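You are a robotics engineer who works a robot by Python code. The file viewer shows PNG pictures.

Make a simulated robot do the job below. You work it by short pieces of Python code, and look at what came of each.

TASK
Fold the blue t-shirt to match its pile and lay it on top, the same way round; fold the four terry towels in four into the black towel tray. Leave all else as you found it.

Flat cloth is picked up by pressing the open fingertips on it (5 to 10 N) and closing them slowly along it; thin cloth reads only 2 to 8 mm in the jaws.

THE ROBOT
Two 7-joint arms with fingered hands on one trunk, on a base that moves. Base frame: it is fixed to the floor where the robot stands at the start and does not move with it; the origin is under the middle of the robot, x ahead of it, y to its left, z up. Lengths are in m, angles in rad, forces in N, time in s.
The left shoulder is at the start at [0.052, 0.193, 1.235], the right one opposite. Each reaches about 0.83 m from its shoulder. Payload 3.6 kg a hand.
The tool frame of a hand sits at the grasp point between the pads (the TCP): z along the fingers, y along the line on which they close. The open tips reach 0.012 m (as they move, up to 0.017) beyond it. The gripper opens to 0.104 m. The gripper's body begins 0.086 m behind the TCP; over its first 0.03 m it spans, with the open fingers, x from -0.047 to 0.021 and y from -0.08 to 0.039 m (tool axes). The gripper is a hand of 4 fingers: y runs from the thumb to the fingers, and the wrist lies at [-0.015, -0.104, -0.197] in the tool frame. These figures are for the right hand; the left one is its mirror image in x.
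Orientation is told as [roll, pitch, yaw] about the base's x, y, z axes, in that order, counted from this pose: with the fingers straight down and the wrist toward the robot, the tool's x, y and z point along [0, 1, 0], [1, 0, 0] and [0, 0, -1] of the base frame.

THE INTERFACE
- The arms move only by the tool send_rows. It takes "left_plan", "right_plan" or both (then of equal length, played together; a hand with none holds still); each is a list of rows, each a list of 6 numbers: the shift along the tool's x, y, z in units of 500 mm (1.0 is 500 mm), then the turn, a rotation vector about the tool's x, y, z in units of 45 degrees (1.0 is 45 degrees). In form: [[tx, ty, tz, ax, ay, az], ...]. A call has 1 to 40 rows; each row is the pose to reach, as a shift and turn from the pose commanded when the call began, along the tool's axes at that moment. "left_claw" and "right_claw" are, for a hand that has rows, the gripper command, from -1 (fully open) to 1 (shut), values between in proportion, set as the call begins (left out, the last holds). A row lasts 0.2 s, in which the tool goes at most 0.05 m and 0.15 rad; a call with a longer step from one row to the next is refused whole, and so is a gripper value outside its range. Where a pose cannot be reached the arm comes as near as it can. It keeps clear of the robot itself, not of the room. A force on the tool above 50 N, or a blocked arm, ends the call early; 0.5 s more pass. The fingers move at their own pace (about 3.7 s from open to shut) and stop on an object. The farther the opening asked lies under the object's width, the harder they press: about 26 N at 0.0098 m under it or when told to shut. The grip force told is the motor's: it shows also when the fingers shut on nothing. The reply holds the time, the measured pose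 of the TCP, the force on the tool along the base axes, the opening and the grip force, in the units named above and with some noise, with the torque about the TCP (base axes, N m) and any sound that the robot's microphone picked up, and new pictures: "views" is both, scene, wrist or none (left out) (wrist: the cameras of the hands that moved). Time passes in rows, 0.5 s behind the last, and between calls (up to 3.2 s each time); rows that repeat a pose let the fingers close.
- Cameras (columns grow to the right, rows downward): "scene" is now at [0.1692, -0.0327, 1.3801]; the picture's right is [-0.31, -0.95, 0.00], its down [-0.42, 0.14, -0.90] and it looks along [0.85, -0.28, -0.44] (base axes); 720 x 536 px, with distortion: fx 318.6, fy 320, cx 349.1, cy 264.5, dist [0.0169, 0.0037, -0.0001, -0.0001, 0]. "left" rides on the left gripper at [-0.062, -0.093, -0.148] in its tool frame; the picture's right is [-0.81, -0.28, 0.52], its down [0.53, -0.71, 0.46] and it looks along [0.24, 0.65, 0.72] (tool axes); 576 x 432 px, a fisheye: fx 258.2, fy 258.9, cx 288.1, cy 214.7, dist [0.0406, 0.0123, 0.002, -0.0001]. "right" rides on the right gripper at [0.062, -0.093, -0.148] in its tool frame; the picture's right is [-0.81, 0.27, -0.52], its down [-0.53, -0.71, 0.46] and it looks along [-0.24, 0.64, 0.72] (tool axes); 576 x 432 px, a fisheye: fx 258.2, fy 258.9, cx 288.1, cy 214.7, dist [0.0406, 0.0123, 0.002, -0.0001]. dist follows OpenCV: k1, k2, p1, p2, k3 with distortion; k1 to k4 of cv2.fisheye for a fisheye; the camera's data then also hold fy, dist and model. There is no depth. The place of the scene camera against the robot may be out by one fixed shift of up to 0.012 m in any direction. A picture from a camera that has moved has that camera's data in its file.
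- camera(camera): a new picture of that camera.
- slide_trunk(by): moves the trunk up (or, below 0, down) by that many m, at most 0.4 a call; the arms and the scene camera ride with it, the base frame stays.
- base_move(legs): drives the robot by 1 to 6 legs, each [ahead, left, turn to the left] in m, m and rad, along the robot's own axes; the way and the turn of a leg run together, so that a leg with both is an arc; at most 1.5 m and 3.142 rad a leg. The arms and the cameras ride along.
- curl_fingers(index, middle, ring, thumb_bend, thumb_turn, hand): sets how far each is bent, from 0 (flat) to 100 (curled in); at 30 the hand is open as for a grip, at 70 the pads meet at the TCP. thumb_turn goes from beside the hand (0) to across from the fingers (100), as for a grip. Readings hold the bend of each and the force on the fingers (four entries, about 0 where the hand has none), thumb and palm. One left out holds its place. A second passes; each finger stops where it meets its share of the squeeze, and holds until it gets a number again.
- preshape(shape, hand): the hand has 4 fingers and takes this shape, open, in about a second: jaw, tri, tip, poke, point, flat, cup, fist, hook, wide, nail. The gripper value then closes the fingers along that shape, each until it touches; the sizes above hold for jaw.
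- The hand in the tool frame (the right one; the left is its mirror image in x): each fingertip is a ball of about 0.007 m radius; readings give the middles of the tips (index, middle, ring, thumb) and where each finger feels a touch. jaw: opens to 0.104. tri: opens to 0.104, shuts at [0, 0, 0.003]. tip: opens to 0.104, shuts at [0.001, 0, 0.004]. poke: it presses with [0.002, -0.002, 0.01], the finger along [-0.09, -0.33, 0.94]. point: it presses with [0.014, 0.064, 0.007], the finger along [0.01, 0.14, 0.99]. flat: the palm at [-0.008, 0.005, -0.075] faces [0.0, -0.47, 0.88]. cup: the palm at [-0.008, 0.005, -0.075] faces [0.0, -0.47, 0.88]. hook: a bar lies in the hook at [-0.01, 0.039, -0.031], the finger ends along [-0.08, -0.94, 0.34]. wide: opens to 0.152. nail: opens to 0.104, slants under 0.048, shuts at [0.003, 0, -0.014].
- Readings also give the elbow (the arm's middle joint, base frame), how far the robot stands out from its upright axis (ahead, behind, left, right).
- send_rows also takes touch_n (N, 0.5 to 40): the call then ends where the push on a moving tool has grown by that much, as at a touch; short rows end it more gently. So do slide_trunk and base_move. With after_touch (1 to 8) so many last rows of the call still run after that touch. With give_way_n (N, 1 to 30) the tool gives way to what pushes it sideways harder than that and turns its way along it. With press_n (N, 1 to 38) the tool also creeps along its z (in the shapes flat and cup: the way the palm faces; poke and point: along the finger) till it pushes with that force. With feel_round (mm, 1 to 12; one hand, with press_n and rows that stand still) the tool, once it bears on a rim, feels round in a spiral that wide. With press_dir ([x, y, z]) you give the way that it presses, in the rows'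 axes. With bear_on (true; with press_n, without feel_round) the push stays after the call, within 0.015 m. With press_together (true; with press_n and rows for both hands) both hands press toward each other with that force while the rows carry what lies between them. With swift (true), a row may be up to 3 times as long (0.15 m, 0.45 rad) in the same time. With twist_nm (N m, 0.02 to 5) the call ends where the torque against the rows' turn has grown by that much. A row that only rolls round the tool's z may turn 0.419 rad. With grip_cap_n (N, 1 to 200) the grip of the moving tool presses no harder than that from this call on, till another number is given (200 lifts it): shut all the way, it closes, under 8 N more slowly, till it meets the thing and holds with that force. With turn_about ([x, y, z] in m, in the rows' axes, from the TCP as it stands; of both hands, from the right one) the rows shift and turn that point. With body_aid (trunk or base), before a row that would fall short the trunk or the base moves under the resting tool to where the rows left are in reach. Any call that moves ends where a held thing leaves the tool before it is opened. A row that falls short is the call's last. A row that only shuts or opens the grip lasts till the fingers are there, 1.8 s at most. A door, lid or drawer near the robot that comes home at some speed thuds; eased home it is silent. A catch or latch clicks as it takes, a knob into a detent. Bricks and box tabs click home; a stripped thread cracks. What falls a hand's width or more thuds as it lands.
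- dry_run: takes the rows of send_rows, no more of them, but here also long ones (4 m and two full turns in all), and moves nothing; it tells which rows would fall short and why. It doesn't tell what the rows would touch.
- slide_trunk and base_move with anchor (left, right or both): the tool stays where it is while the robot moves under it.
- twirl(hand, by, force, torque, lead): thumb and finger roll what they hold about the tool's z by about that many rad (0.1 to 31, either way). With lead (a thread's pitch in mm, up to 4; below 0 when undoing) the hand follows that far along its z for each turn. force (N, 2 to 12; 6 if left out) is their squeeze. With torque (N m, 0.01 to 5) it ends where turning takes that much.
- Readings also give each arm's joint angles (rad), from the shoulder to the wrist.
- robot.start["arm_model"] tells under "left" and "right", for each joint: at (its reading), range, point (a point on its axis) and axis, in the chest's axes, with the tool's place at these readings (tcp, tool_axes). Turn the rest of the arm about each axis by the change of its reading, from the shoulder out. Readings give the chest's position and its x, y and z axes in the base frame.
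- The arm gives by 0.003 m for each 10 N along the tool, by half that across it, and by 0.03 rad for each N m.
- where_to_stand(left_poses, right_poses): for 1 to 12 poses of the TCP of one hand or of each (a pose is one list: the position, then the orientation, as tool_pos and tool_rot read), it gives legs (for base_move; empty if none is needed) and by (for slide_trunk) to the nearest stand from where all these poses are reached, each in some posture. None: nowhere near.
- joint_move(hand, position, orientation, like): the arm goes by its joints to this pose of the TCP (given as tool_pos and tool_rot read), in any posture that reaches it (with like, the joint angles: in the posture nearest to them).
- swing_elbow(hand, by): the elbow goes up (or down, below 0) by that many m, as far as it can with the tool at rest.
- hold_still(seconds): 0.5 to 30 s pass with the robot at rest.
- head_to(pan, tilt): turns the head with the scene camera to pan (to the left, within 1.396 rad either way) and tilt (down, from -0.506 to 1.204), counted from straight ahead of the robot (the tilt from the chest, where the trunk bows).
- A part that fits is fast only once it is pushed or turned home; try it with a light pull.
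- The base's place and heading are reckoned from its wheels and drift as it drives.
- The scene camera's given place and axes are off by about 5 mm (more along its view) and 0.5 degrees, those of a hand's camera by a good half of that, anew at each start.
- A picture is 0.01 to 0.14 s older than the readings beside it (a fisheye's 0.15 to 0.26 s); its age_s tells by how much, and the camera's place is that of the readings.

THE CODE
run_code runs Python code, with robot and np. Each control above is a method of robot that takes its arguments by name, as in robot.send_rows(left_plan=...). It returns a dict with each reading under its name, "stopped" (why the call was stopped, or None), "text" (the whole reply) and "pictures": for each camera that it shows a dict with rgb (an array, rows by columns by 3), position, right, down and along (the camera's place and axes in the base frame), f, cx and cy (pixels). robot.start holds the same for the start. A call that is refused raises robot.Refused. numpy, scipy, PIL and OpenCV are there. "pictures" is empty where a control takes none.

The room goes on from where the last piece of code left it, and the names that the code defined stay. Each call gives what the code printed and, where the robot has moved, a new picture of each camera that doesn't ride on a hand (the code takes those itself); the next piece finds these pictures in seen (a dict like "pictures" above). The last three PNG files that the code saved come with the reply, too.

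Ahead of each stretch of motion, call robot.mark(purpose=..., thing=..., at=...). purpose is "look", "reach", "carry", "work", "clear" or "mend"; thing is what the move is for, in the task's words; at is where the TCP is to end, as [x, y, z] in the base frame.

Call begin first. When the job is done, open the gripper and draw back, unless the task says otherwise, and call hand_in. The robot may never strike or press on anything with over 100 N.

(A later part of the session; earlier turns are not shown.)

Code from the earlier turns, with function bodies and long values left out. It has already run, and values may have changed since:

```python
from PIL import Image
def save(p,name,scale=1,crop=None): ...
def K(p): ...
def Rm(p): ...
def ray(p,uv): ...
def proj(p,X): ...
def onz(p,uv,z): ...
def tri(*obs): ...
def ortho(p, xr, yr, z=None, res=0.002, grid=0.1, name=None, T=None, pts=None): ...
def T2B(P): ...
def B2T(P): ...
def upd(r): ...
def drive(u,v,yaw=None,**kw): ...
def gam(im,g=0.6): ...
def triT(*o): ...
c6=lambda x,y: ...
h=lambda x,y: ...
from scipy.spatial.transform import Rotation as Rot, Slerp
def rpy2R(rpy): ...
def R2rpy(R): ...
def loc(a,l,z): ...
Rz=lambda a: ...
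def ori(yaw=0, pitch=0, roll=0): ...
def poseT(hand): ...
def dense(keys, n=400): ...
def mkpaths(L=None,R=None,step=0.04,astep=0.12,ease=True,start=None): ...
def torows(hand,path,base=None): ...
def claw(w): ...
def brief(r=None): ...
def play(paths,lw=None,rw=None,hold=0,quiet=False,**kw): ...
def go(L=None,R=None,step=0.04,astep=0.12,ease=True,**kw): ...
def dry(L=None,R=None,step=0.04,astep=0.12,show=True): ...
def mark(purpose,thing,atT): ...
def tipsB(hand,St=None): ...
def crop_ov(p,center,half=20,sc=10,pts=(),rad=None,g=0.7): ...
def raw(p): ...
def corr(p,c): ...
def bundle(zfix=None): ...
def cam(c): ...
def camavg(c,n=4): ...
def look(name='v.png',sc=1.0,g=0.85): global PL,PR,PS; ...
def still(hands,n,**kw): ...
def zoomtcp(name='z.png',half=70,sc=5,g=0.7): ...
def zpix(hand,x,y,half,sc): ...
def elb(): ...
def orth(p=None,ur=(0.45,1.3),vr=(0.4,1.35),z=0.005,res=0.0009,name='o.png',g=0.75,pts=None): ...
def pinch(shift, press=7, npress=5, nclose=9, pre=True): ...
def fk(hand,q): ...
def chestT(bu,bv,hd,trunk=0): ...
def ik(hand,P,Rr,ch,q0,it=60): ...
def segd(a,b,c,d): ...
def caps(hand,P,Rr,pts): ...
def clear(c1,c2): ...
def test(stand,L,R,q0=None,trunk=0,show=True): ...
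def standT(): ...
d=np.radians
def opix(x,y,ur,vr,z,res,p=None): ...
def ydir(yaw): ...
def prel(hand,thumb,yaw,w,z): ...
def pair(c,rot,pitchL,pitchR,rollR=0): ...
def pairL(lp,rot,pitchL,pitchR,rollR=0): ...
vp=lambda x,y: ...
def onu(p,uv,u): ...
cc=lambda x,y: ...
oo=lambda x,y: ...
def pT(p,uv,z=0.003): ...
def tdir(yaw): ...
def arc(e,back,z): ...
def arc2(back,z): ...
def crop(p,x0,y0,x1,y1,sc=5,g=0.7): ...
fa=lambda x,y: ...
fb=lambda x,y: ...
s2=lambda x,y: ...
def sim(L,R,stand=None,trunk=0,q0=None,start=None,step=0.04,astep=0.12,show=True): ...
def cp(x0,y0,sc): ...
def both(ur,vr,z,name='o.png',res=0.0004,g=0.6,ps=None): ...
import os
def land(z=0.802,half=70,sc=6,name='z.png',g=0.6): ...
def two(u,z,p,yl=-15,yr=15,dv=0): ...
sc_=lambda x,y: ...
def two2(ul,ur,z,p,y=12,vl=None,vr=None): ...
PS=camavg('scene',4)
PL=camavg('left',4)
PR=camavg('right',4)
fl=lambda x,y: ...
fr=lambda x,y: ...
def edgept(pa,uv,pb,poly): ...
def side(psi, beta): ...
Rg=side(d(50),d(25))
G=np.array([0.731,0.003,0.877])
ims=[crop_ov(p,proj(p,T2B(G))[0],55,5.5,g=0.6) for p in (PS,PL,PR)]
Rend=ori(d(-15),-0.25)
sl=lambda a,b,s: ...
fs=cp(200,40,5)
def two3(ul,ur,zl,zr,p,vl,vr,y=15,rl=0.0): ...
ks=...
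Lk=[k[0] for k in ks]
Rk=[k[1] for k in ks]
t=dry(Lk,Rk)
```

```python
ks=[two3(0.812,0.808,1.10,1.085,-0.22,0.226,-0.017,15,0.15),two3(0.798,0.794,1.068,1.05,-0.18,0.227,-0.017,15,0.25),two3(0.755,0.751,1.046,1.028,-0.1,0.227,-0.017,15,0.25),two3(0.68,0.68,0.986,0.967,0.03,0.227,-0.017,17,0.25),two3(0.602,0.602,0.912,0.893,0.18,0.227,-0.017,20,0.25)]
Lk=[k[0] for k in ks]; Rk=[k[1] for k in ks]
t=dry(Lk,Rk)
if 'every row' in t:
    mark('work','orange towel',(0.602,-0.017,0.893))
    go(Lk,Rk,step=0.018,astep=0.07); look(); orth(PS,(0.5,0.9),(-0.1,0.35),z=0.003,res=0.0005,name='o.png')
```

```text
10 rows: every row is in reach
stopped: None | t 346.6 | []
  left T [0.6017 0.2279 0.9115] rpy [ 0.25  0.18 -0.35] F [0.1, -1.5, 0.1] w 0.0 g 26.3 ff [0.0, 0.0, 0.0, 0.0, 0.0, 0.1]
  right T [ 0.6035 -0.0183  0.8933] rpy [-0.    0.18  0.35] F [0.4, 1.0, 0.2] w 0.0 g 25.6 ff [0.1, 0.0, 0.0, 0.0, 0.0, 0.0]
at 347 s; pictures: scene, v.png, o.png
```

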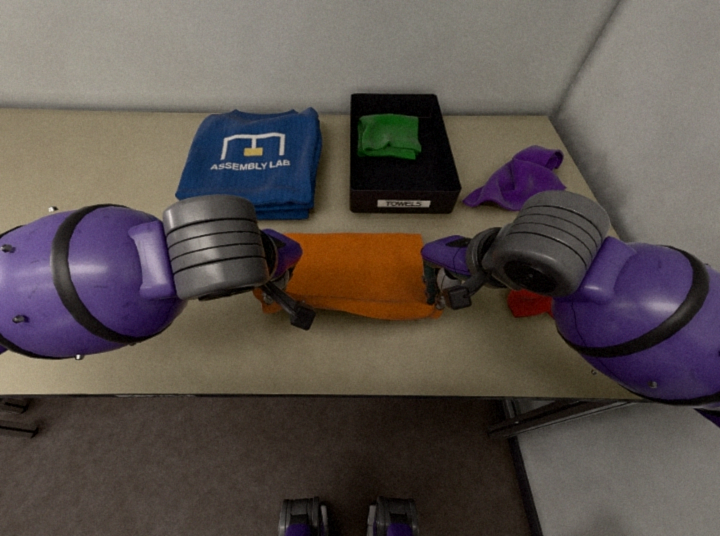

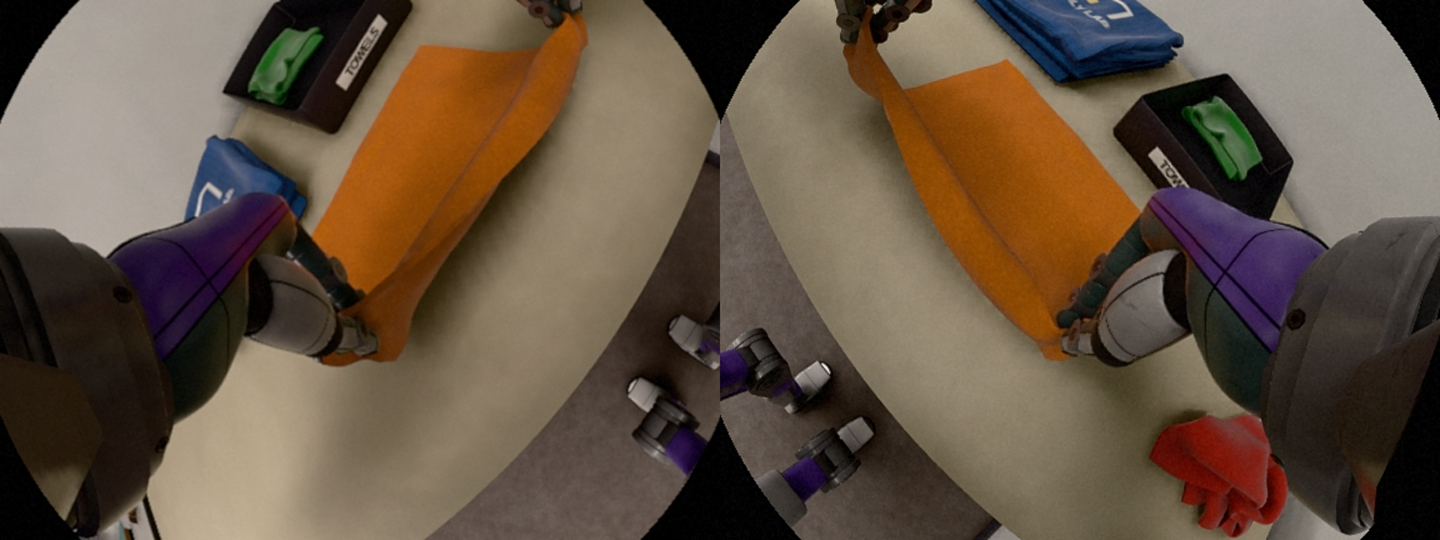

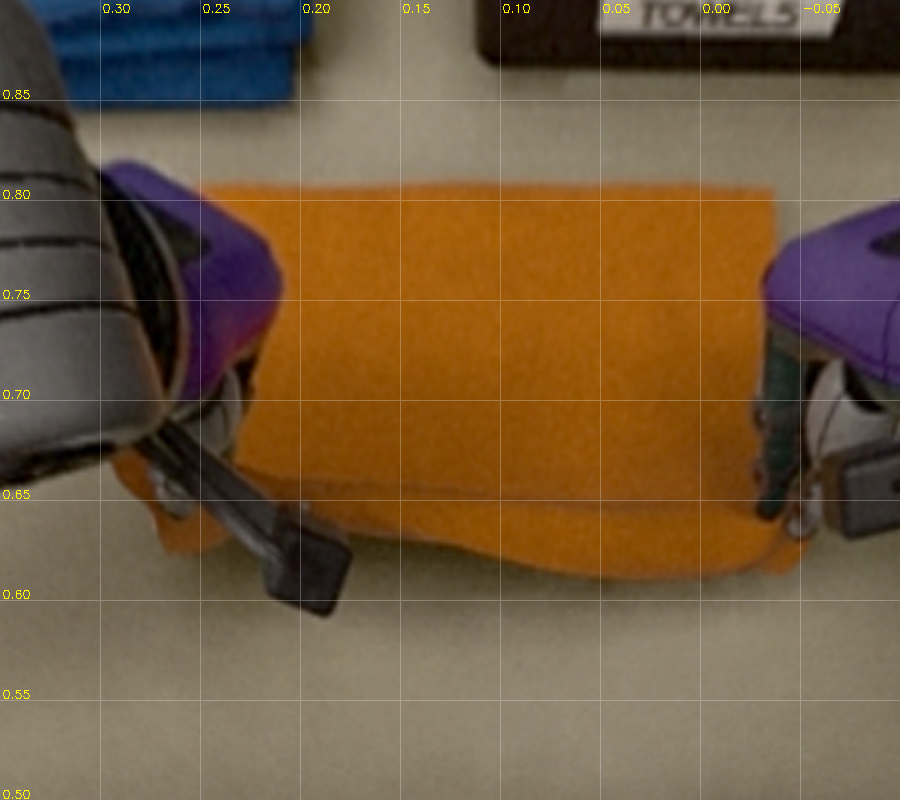

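```python
Lk=[((0.655,0.228,0.927),ori(d(-16),0.2,0.25)),((0.72,0.229,0.907),ori(d(-12),0.26,0.22)),((0.76,0.23,0.868),ori(d(-10),0.3,0.2)),((0.776,0.23,0.836),ori(d(-10),0.32,0.2))]
Rk=[((0.65,-0.017,0.912),ori(d(16),0.25)),((0.71,-0.016,0.895),ori(d(12),0.38)),((0.745,-0.015,0.862),ori(d(10),0.48)),((0.759,-0.015,0.834),ori(d(8),0.55))]
t=dry(Lk,Rk); sim(Lk,Rk)
if 'every row' in t:
    mark('work','orange towel',(0.759,-0.015,0.834))
    go(Lk,Rk,step=0.016,astep=0.07); look(); both((0.6,0.87),(-0.08,0.3),0.008,res=0.00045,ps=(PL,PR)); os.remove('_t.png')
```

```text
7 rows: every row is in reach
sim: max err [0. 0.] min clear 0.066 min elbow z [1.0635 1.0152] R elbow v min -0.27 j4 max [2.36 2.32] q end [ 1.3  0.5 -1.1  1.5  0.6 -1.5  0.6] [ 1.2  0.3 -0.8  1.3  0.7 -1.6  0.4]
stopped: None | t 350.1 | []
  left T [0.7761 0.23   0.8364] rpy [ 0.2   0.32 -0.18] F [0.5, -0.5, 0.0] w 0.0 g 25.7 ff [0.1, 0.1, 0.1, 0.0, 0.0, 0.1]
  right T [ 0.7585 -0.0148  0.8338] rpy [0.   0.55 0.14] F [0.4, 0.2, 0.4] w 0.0 g 26.0 ff [0.1, 0.1, 0.1, 0.0, 0.0, 0.1]
at 350 s; pictures: scene, v.png, o.png
```

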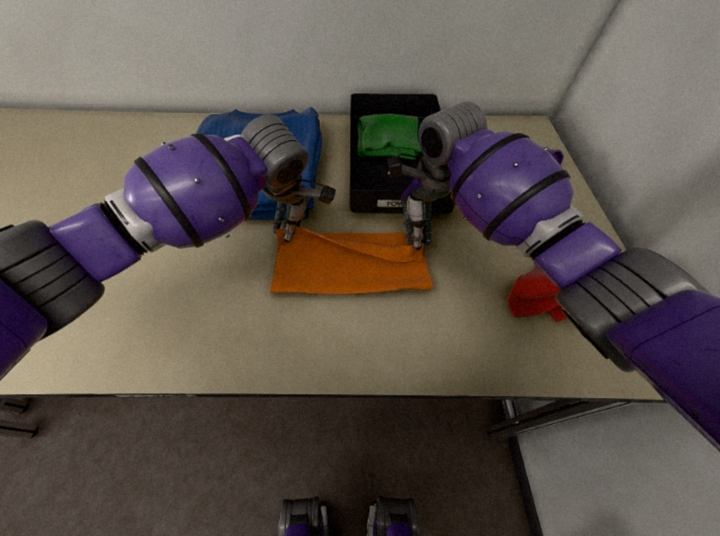

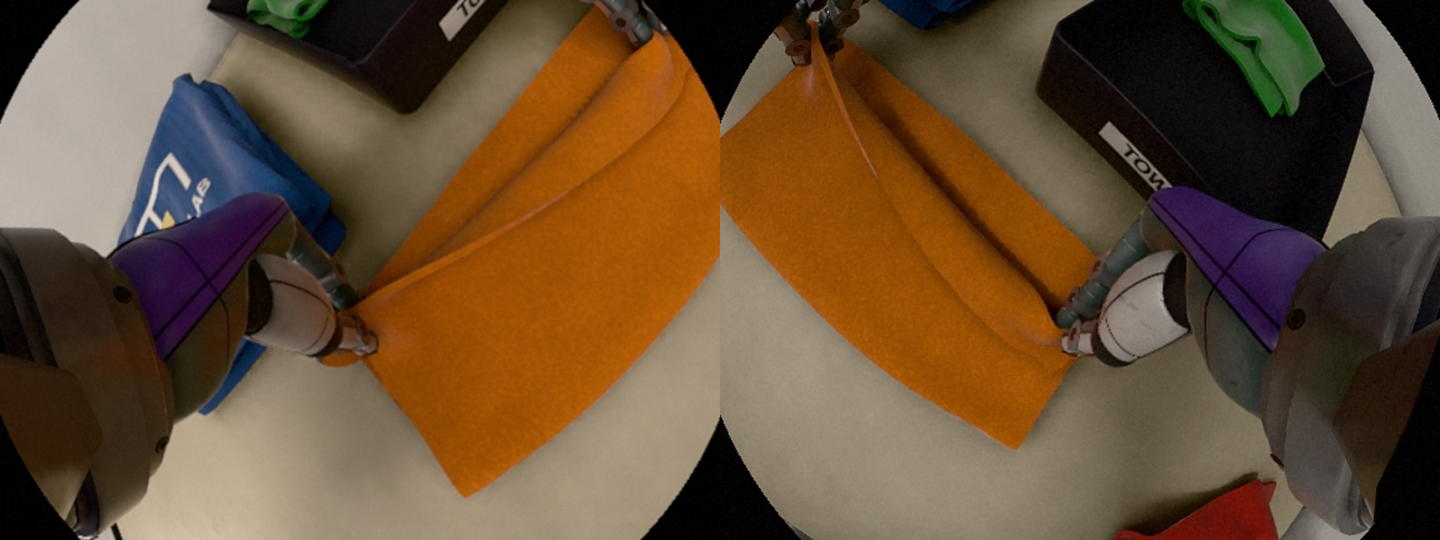

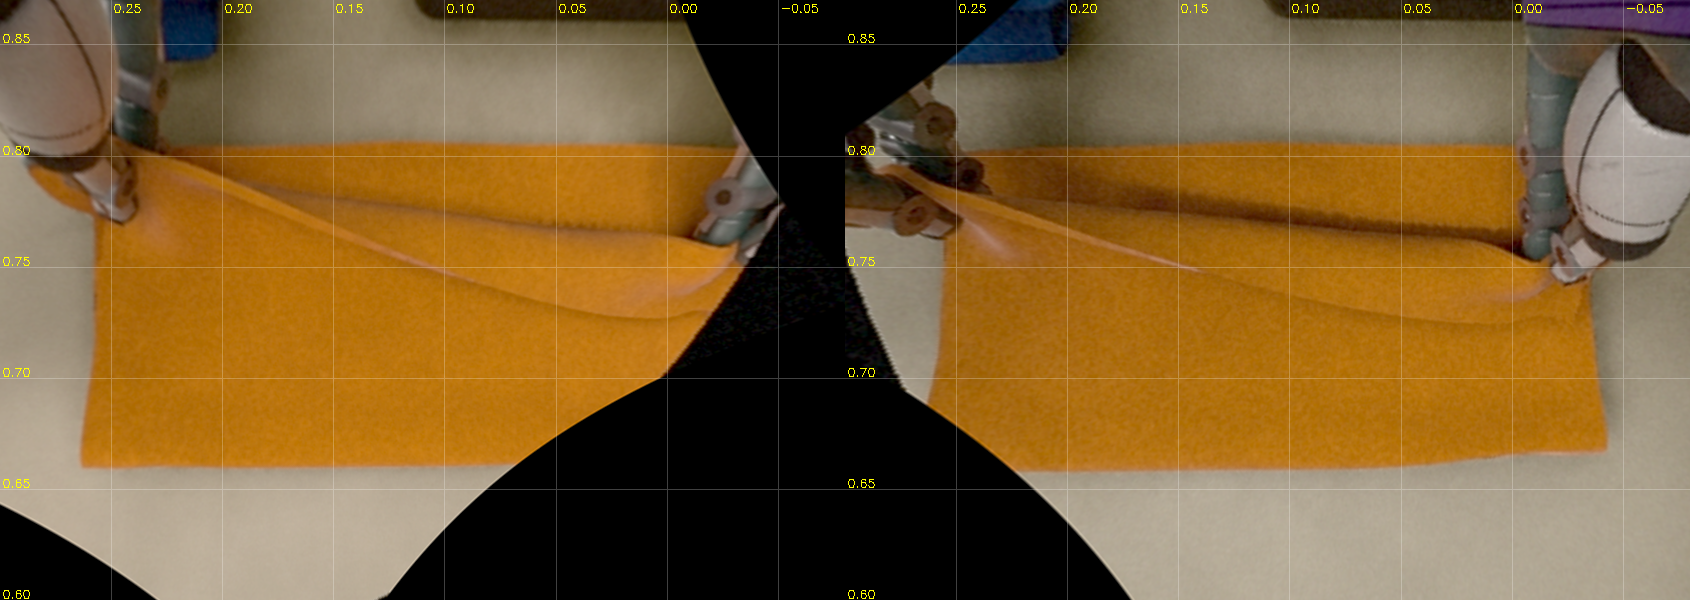

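```python
Pl,Rl=poseT('left'); Pr,Rr=poseT('right')
mark('clear','orange towel',(0.72,-0.15,0.96))
go([(Pl+[-0.002,0,0.003],Rl)],[(Pr+[0.004,0,0.002],Rr)],lw=0.026,rw=0.04,hold=4,quiet=True)
Lk=[(Pl+[0.004,0.006,0.03],Rl),(Pl+[0.004,0.015,0.065],ori(d(-20),0.25,0.12))]
Rk=[(Pr+[0.022,0,0.018],Rr),(Pr+[0.036,-0.005,0.06],ori(d(10),0.45))]
go(Lk,Rk,step=0.02,quiet=True)
Lk=[((0.745,0.235,0.905),ori(d(-70),0.05))]
Rk=[((0.75,-0.12,0.95),ori(d(25),0.15))]
t=dry(Lk,Rk); sim(Lk,Rk)
if 'every row' in t: go(Lk,Rk,lw=0.04)
look(); orth(PS,(0.55,0.9),(-0.1,0.35),z=0.005,res=0.0005,name='o.png')
```

```text
9 rows: every row is in reach
sim: max err [0. 0.] min clear 0.131 min elbow z [1.0864 1.0513] R elbow v min -0.29 j4 max [1.7  1.84] q end [ 1.2  0.7 -1.   1.6  1.4 -1.2 -0.5] [ 1.   0.8 -0.5  1.8  0.9 -1.5  0.1]
stopped: None | t 355.5 | []
  left T [0.7455 0.2357 0.9053] rpy [-0.    0.05 -1.22] F [0.4, -0.2, 0.1] w 0.0396 g 0.0 ff [0.0, 0.0, 0.0, 0.0, 0.0, 0.0]
  right T [ 0.7502 -0.12    0.9505] rpy [0.   0.15 0.44] F [0.3, 0.1, -0.1] w 0.04 g 0.1 ff [0.1, 0.0, 0.0, 0.1, 0.0, 0.1]
at 355 s; pictures: scene, v.png, o.png
```

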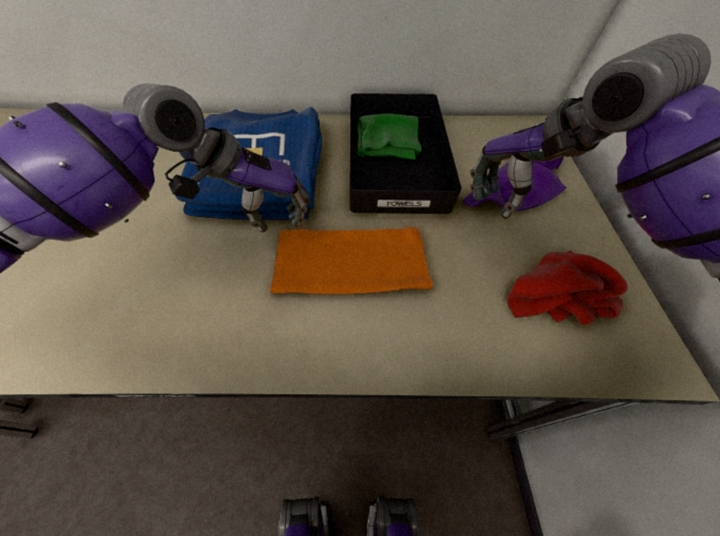

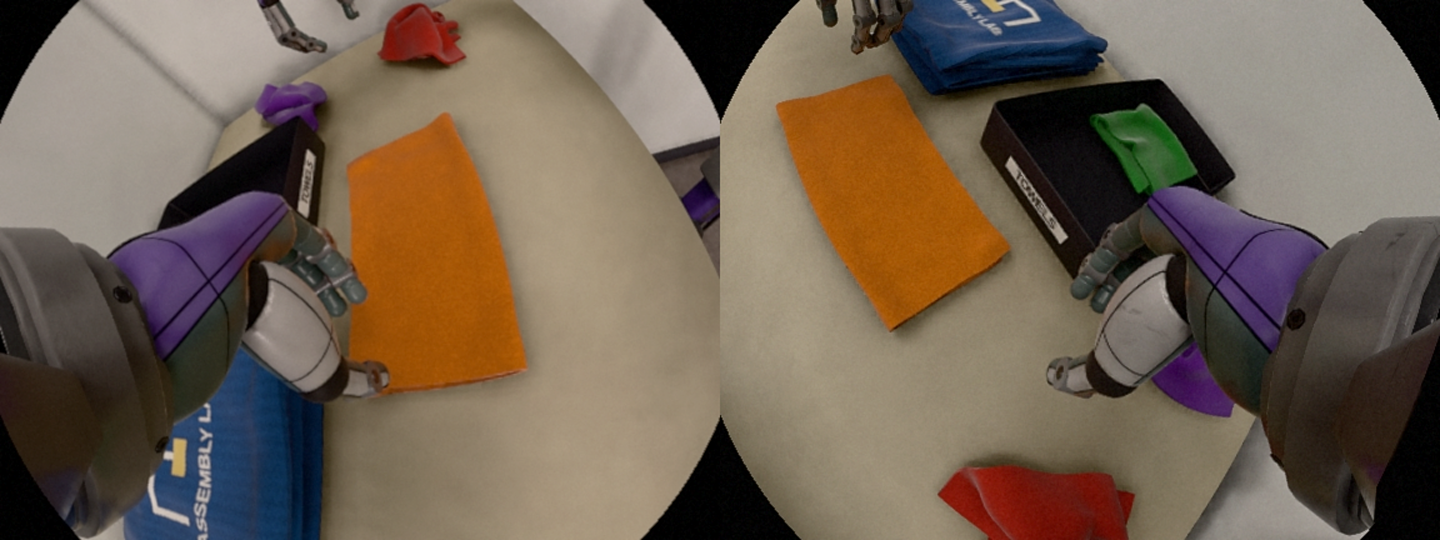

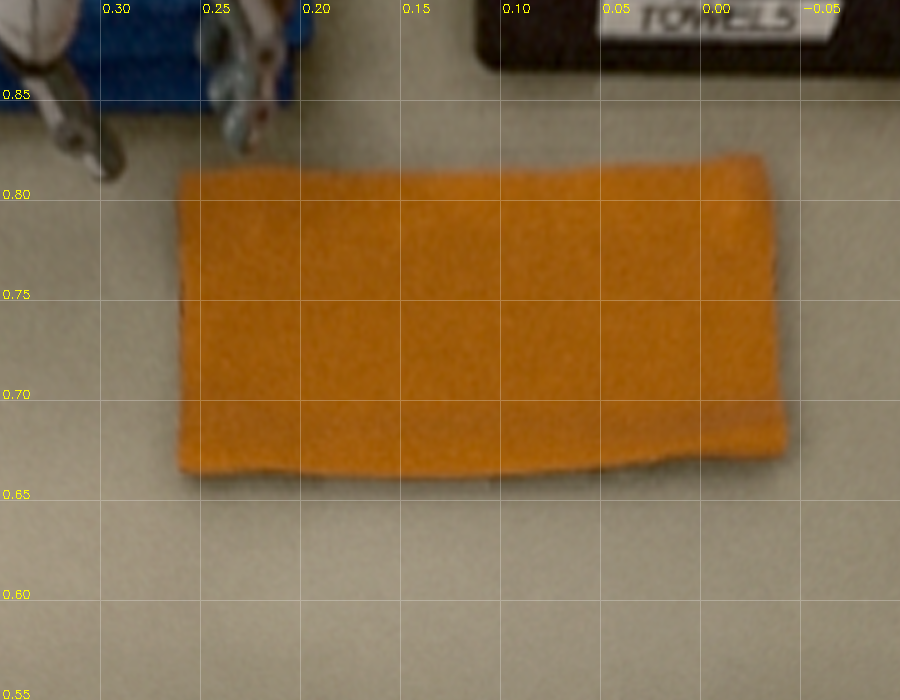

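```python
both((0.62,0.87),(0.15,0.3),0.005,res=0.0004,ps=(PL,PR)); os.remove('_t.png')
Lk=[((0.734,0.224,0.86),ori(d(-88),-0.01)),((0.733,0.222,0.826),ori(d(-90),-0.025))]
t=dry(Lk,None)
if 'every row' in t:
    mark('reach','orange towel',(0.733,0.222,0.82))
    go(Lk,None,step=0.022); look(); land(0.805)
```

```text
5 rows: every row is in reach
stopped: None | t 357.2 | []
  left T [0.7321 0.2215 0.8258] rpy [-0.   -0.02 -1.57] F [0.2, -0.2, 0.1] w 0.0396 g 0.0 ff [0.0, 0.0, 0.0, 0.0, 0.1, 0.1]
  right T [ 0.7502 -0.1201  0.9504] rpy [0.   0.16 0.43] F [0.4, 0.3, -0.2] w 0.04 g 0.1 ff [0.0, 0.0, 0.0, 0.0, 0.0, 0.0]
at 357 s; pictures: scene, o.png, v.png, z.png
```

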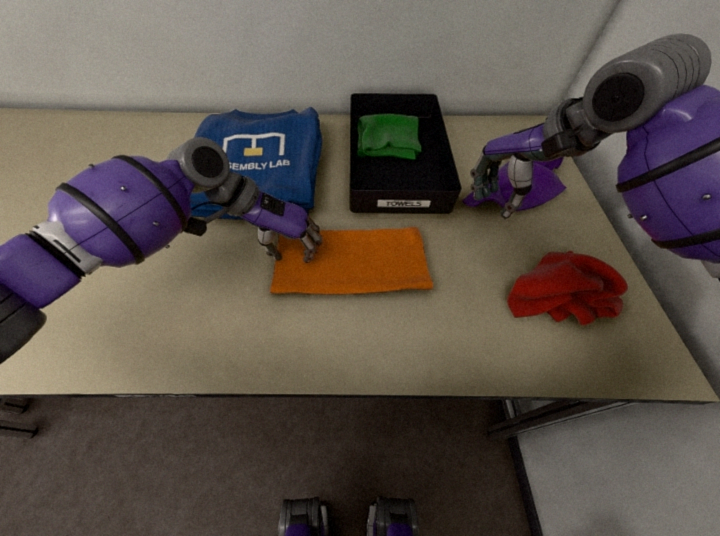

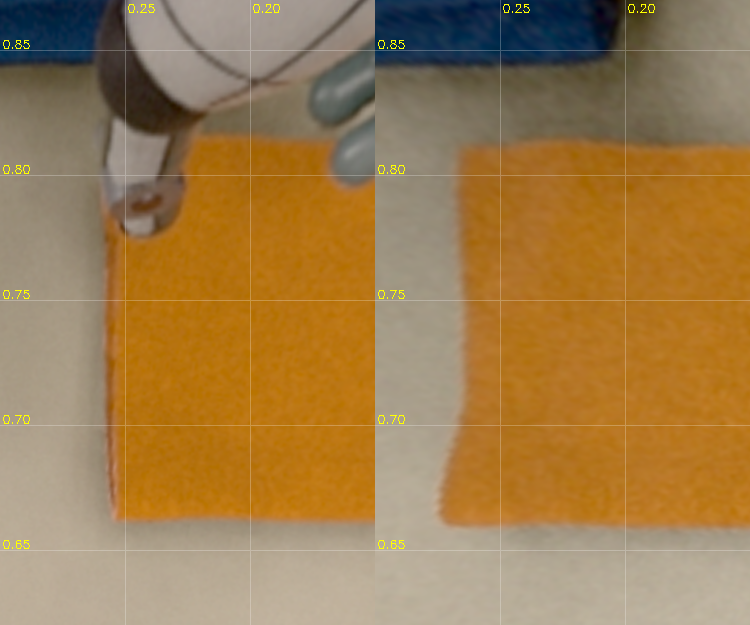

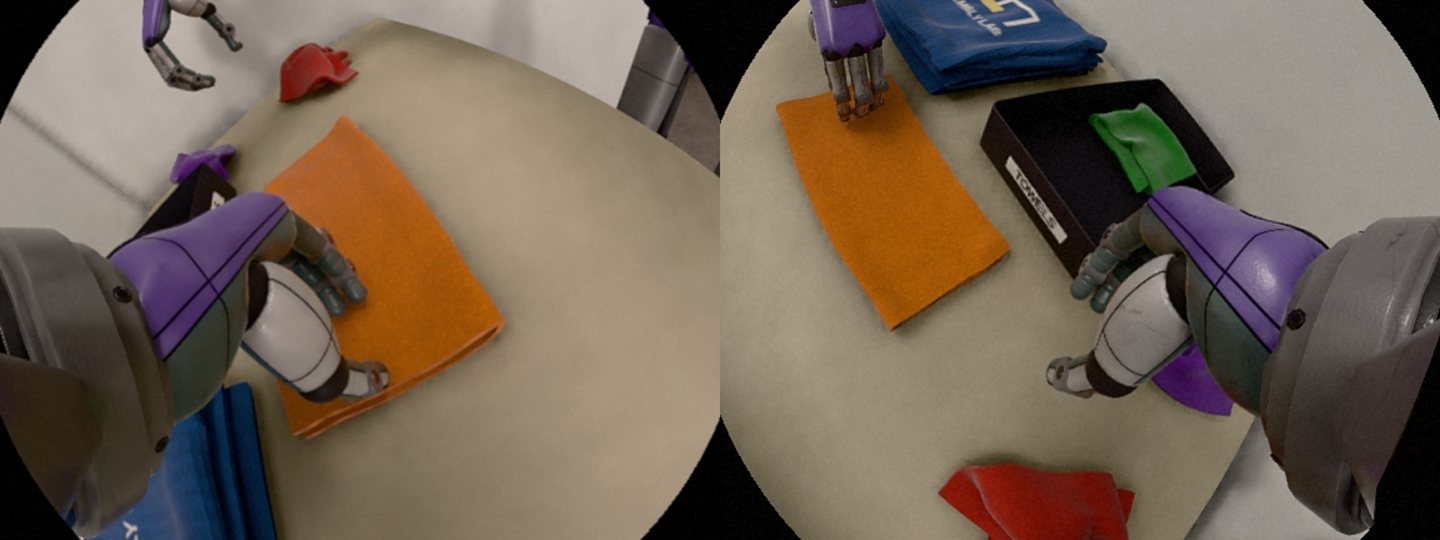

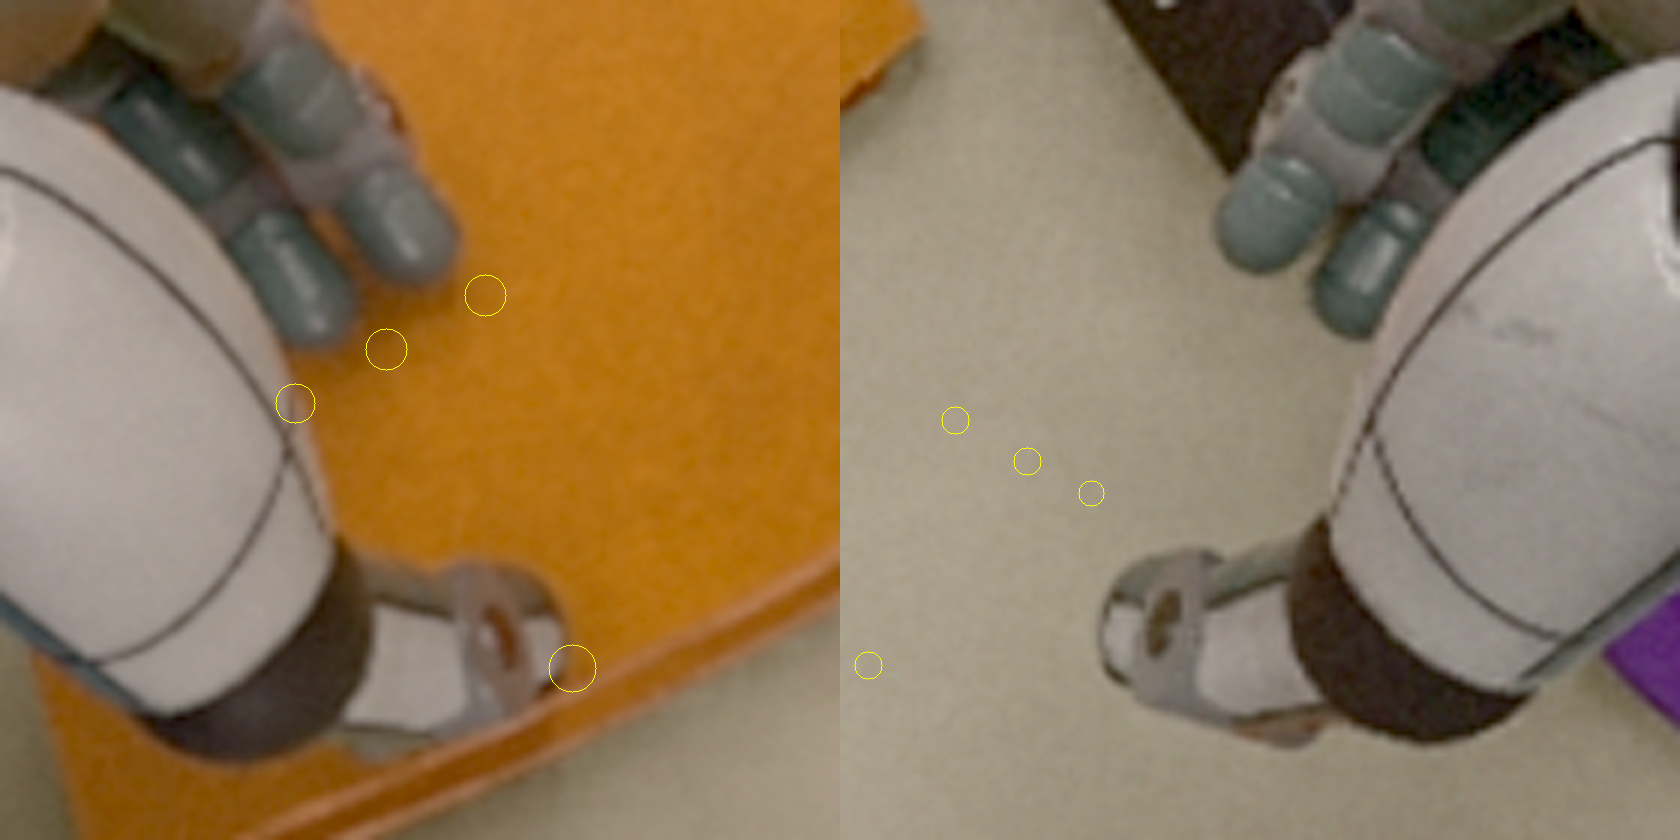

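```python
mark('work','orange towel',(0.739,0.016,0.842))
Pl,Rl=poseT('left')
go([(Pl+[0.001,-0.003,-0.004],Rl)],None,quiet=True)
pinch({'left':(0,0,0)},press=7,npress=4,nclose=9)
Pl,Rl=poseT('left')
go([(Pl+[0,-0.003,0.025],Rl),((0.734,0.195,0.875),ori(d(-90),0.08))],None,step=0.02)
look()
```

```text
stopped: None | t 358.6 | []
  left T [0.7334 0.2181 0.8169] rpy [-0.   -0.02 -1.57] F [-0.7, -0.1, 6.5] w 0.04 g 0.1 ff [0.0, 0.1, 0.1, 0.0, 0.1, 0.0]
  right T [ 0.7497 -0.1202  0.9504] rpy [0.   0.16 0.43] F [0.4, 0.2, -0.1] w 0.04 g 0.0 ff [0.0, 0.0, 0.1, 0.0, 0.0, 0.1]
stopped: None | t 362.6 | []
  left T [0.7343 0.2175 0.8179] rpy [ 0.   -0.02 -1.57] F [1.2, -1.1, 7.4] w 0.0 g 26.1 ff [0.0, 0.0, 0.0, 0.1, 0.1, 0.1]
  right T [ 0.7497 -0.1203  0.9505] rpy [0.   0.16 0.43] F [0.3, 0.1, -0.1] w 0.04 g 0.0 ff [0.0, 0.0, 0.0, 0.1, 0.0, 0.0]
stopped: None | t 364.0 | []
  left T [0.7334 0.1956 0.8717] rpy [ 0.    0.08 -1.57] F [0.4, -0.7, -0.1] w 0.0 g 26.4 ff [0.0, 0.0, 0.0, 0.0, 0.0, 0.0]
  right T [ 0.7502 -0.1202  0.9505] rpy [0.   0.16 0.43] F [0.4, 0.1, -0.2] w 0.04 g 0.2 ff [0.0, 0.0, 0.1, 0.1, 0.1, 0.0]
at 364 s; pictures: scene, v.png
```

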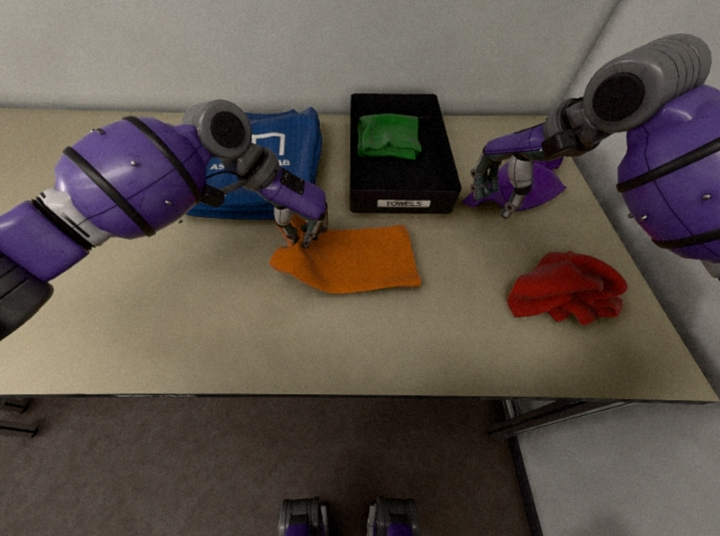

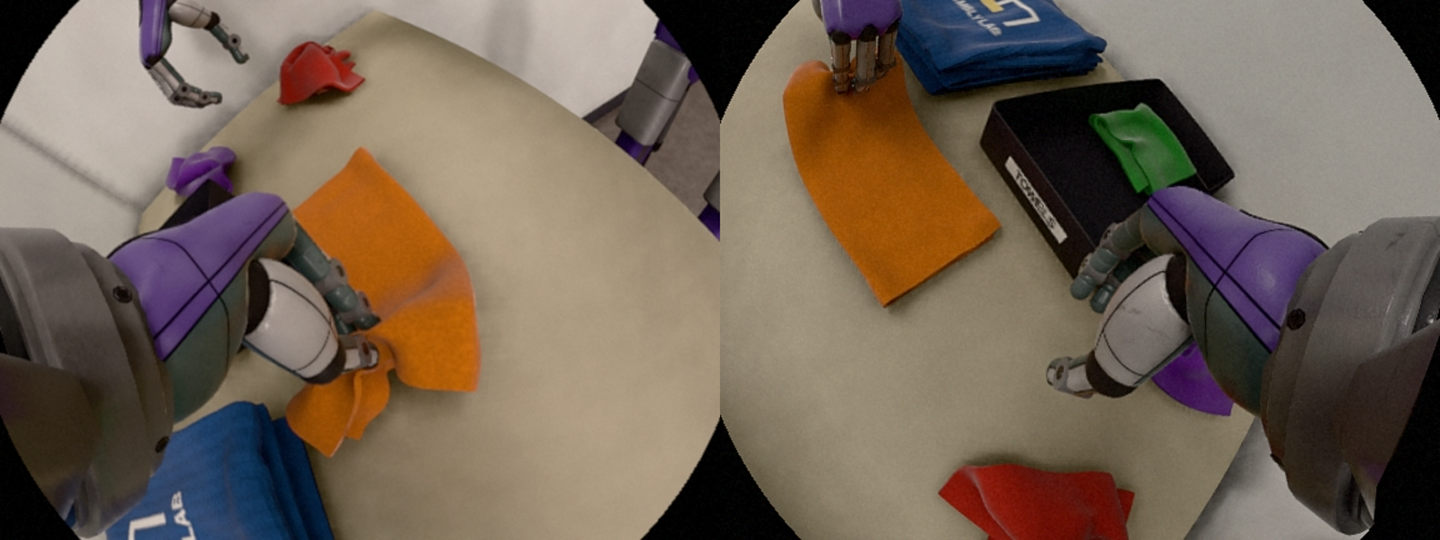

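```python
c1=pT(PR,vp(887,307),0.005); c2=pT(PR,vp(1001,228),0.008); print(c1,c2)
ve=(c1[1]+c2[1])/2; ue=(c1[0]+c2[0])/2-0.006
vt=ve+0.052
Lk=[((0.736,vt+0.125,0.905),ori(d(-90),0.18)),((ue,vt+0.07,0.908),ori(d(-90),0.32)),((ue,vt+0.025,0.882),ori(d(-90),0.46)),((ue,vt,0.846),ori(d(-90),0.56))]
Rk=[((0.74,-0.165,0.95),ori(d(45),0.1))]
t=dry(Lk,Rk); sim(Lk,Rk)
if 'every row' in t:
    go(Lk,Rk,step=0.018,astep=0.07); look(); orth(PS,(0.55,0.9),(-0.1,0.35),z=0.01,res=0.0005,name='o.png'); elb()
```

```text
[ 0.6787 -0.0171  0.804 ] [ 0.8222 -0.0055  0.807 ]
7 rows: every row is in reach
sim: max err [0.0001 0.0002] min clear 0.088 min elbow z [1.0809 1.0627] R elbow v min -0.32 j4 max [1.51 1.83] q end [ 1.5 -0.1 -1.3  0.9  1.1 -1.4 -0.6] [ 0.9  0.9 -0.4  1.7  1.2 -1.4 -0.4]
stopped: None | t 367.3 | []
  left T [0.7438 0.0414 0.8459] rpy [-0.01  0.56 -1.57] F [0.0, -1.3, 0.8] w 0.0 g 26.4 ff [0.0, 0.0, 0.0, 0.0, 0.0, 0.0]
  right T [ 0.7406 -0.165   0.9495] rpy [0.   0.09 0.78] F [0.2, 0.2, 0.0] w 0.04 g 0.0 ff [0.0, 0.1, 0.1, 0.0, 0.0, 0.0]
  elbows T [0.5713 0.2378 1.12  ] [ 0.4236 -0.3118  1.075 ]
at 367 s; pictures: scene, v.png, o.png
```

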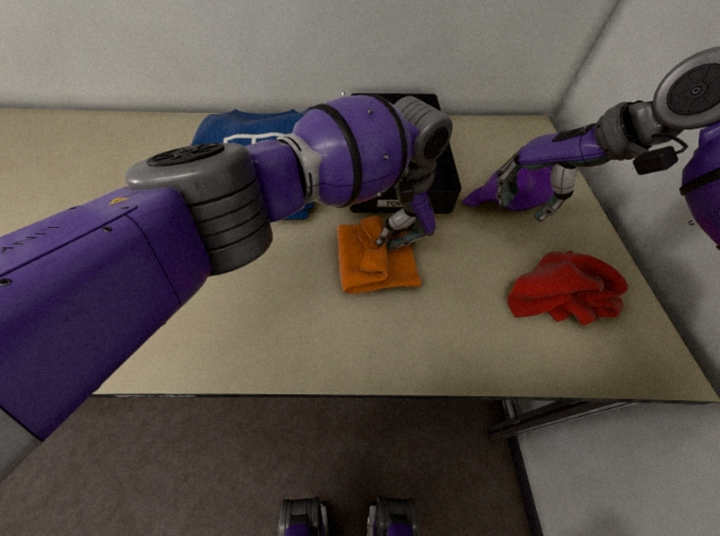

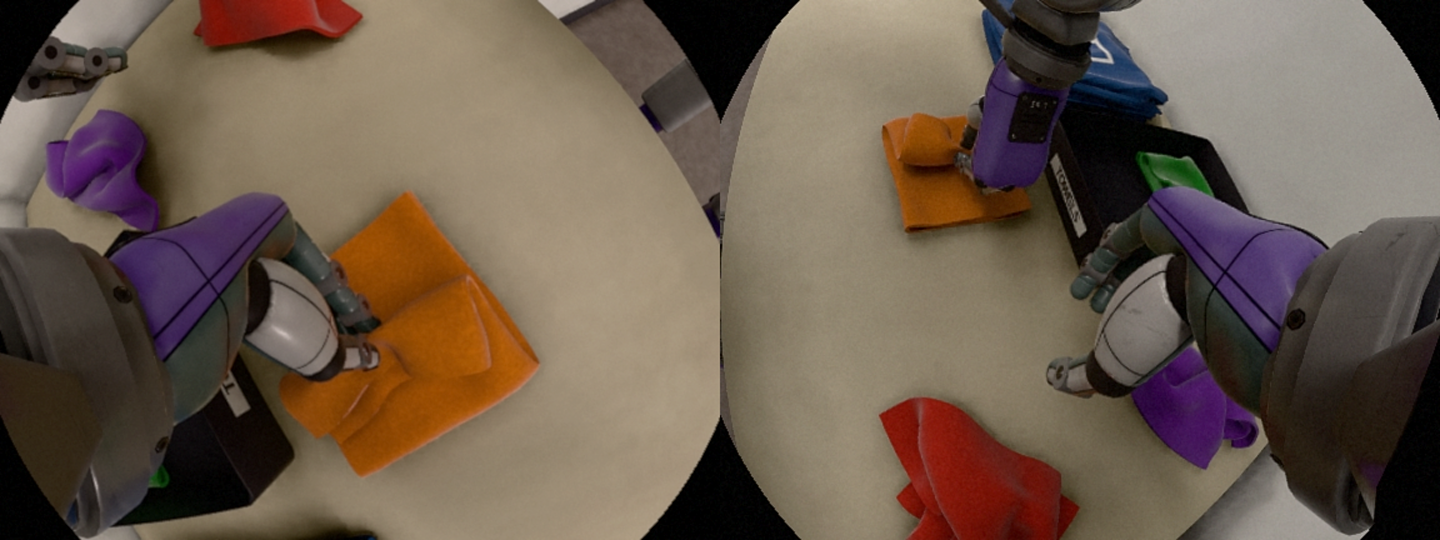

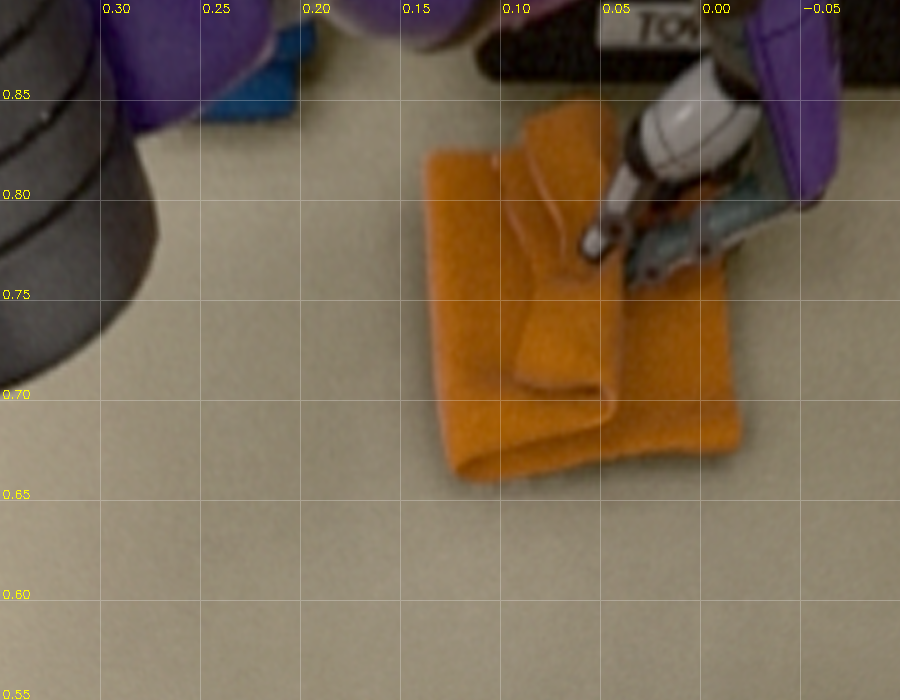

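```python
Pl,Rl=poseT('left')
mark('clear','orange towel',(0.72,0.27,0.95))
go([(Pl+[-0.007,0,-0.003],ori(d(-90),0.62))],None,quiet=True)
Pl,Rl=poseT('left')
go([(Pl+[0,-0.003,0.002],Rl)],None,lw=0.04,hold=4,quiet=True)
go([(Pl+[0,-0.02,0.016],Rl),(Pl+[0,-0.032,0.06],ori(d(-88),0.5))],None,step=0.02)
look()
```

```text
stopped: None | t 370.6 | []
  left T [0.7372 0.0085 0.9026] rpy [ 0.    0.5  -1.54] F [0.0, -1.2, 0.7] w 0.0403 g 0.0 ff [0.0, 0.0, 0.0, 0.0, 0.0, 0.0]
  right T [ 0.7404 -0.1649  0.9493] rpy [0.   0.09 0.79] F [0.3, 0.2, -0.3] w 0.04 g 0.1 ff [0.0, 0.0, 0.1, 0.0, 0.0, 0.0]
at 371 s; pictures: scene, v.png
```

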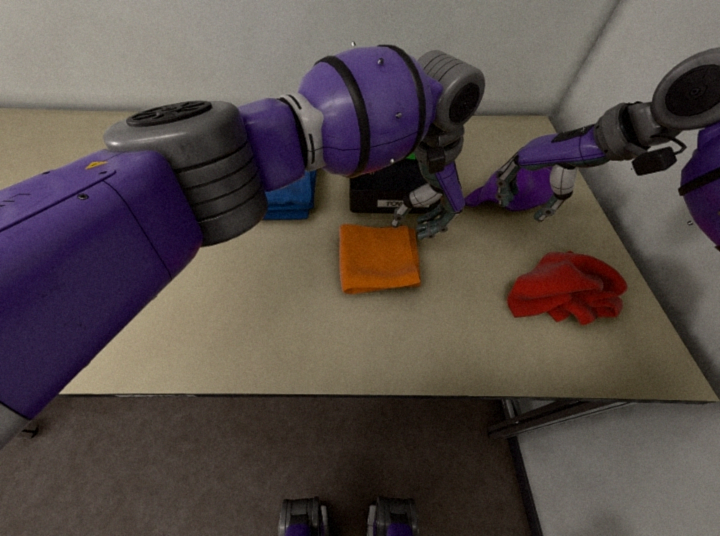

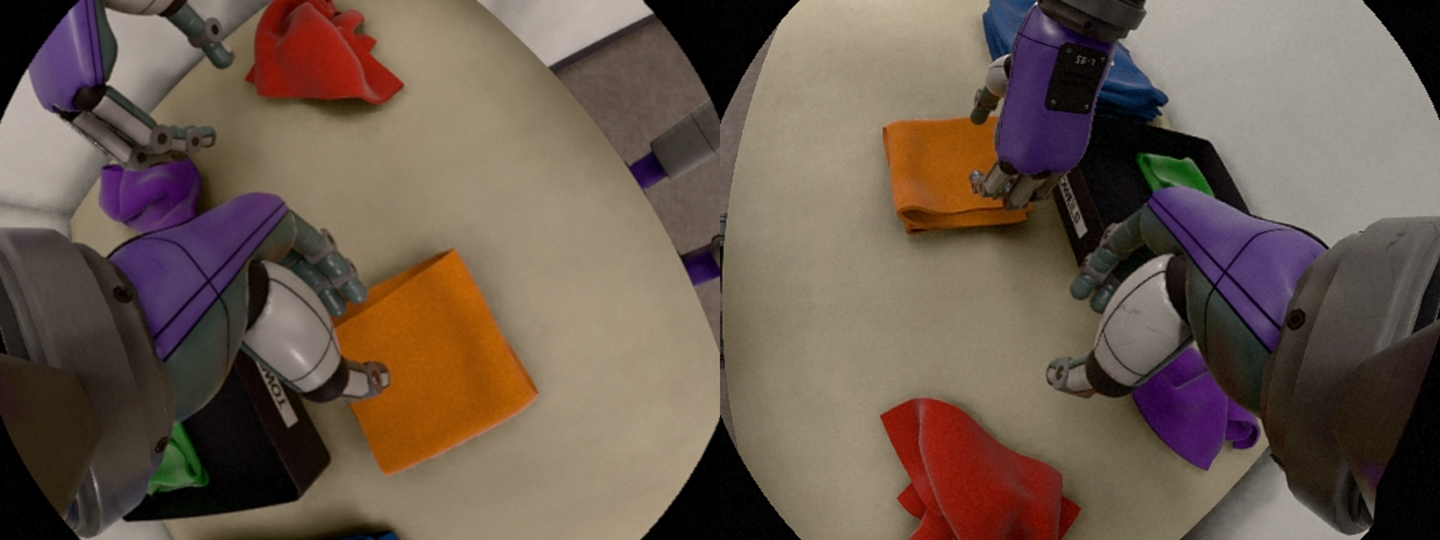

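```python
both((0.62,0.87),(-0.05,0.17),0.014,res=0.0004,ps=(PL,PS,PR)); os.remove('_t.png')
```

```text
at 371 s; pictures: o.png
```

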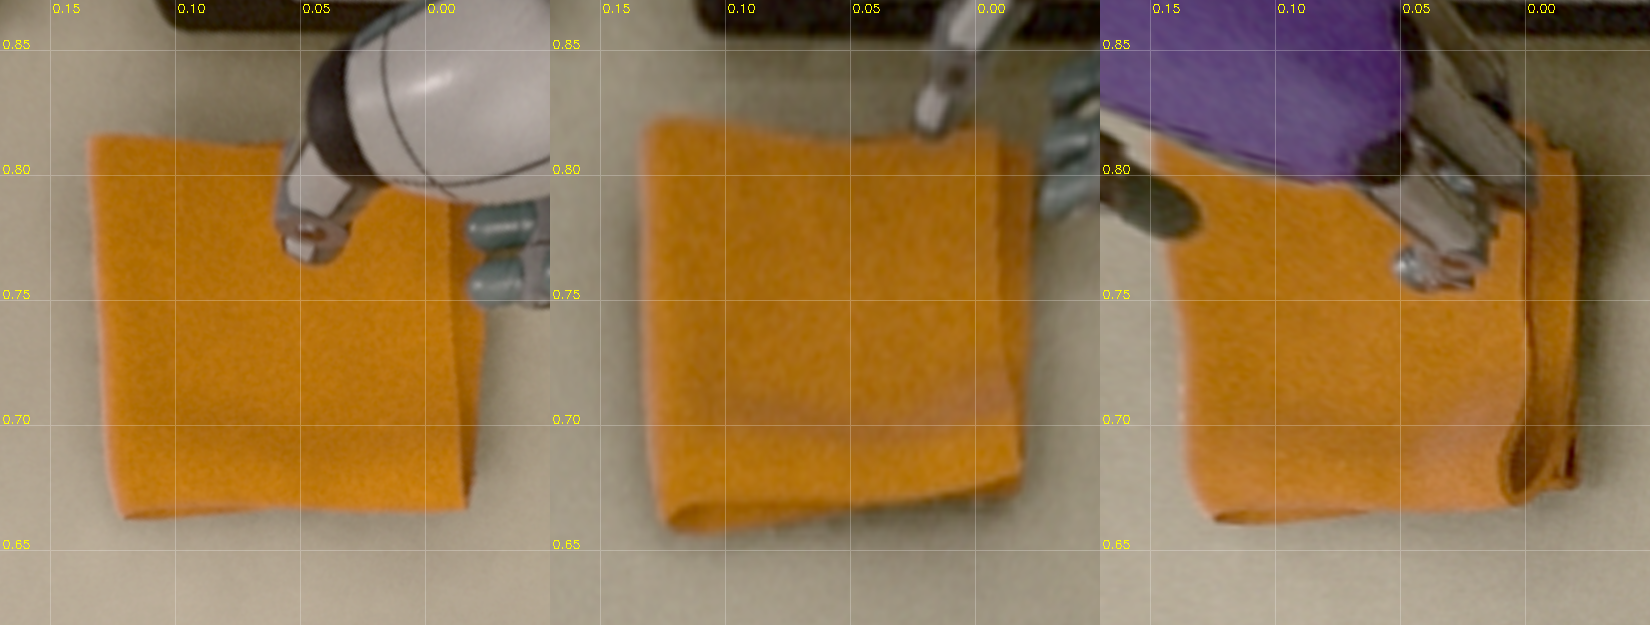

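```python
Lk=[((0.73,0.13,0.95),ori(d(-72),0.25)),((0.72,0.29,0.96),ori(d(-45),0.0)),((0.71,0.36,0.95),ori(d(-30),-0.15))]
Rk=[((0.74,-0.10,0.945),ori(d(60),0.1)),((0.739,0.06,0.905),ori(d(82),0.12)),((0.738,0.115,0.862),ori(d(86.5),0.12)),((0.738,0.115,0.834),ori(d(86.5),0.12))]
t=dry(Lk,Rk); sim(Lk,Rk)
if 'every row' in t:
    mark('reach','folded orange towel',(0.738,0.115,0.82))
    go(Lk,Rk,rw=0.036,step=0.035); look(); land(0.803)
```

```text
13 rows: every row is in reach
sim: max err [0.0001 0.0001] min clear 0.089 min elbow z [1.14   1.0242] R elbow v min -0.31 j4 max [2.09 1.72] q end [ 1.2  1.4 -1.1  2.1  1.1 -0.6  0.3] [ 1.1  0.3 -0.9  1.3  1.1 -1.3 -0.8]
stopped: None | t 374.1 | []
  left T [0.7099 0.3596 0.9499] rpy [ 0.   -0.15 -0.53] F [0.0, -0.6, 0.3] w 0.0403 g 0.0 ff [0.1, 0.1, 0.0, 0.1, 0.0, 0.0]
  right T [0.7367 0.1145 0.8332] rpy [0.   0.12 1.51] F [0.4, 0.3, -0.1] w 0.0371 g 0.1 ff [0.1, 0.1, 0.0, 0.0, 0.0, 0.1]
at 374 s; pictures: scene, v.png, z.png
```

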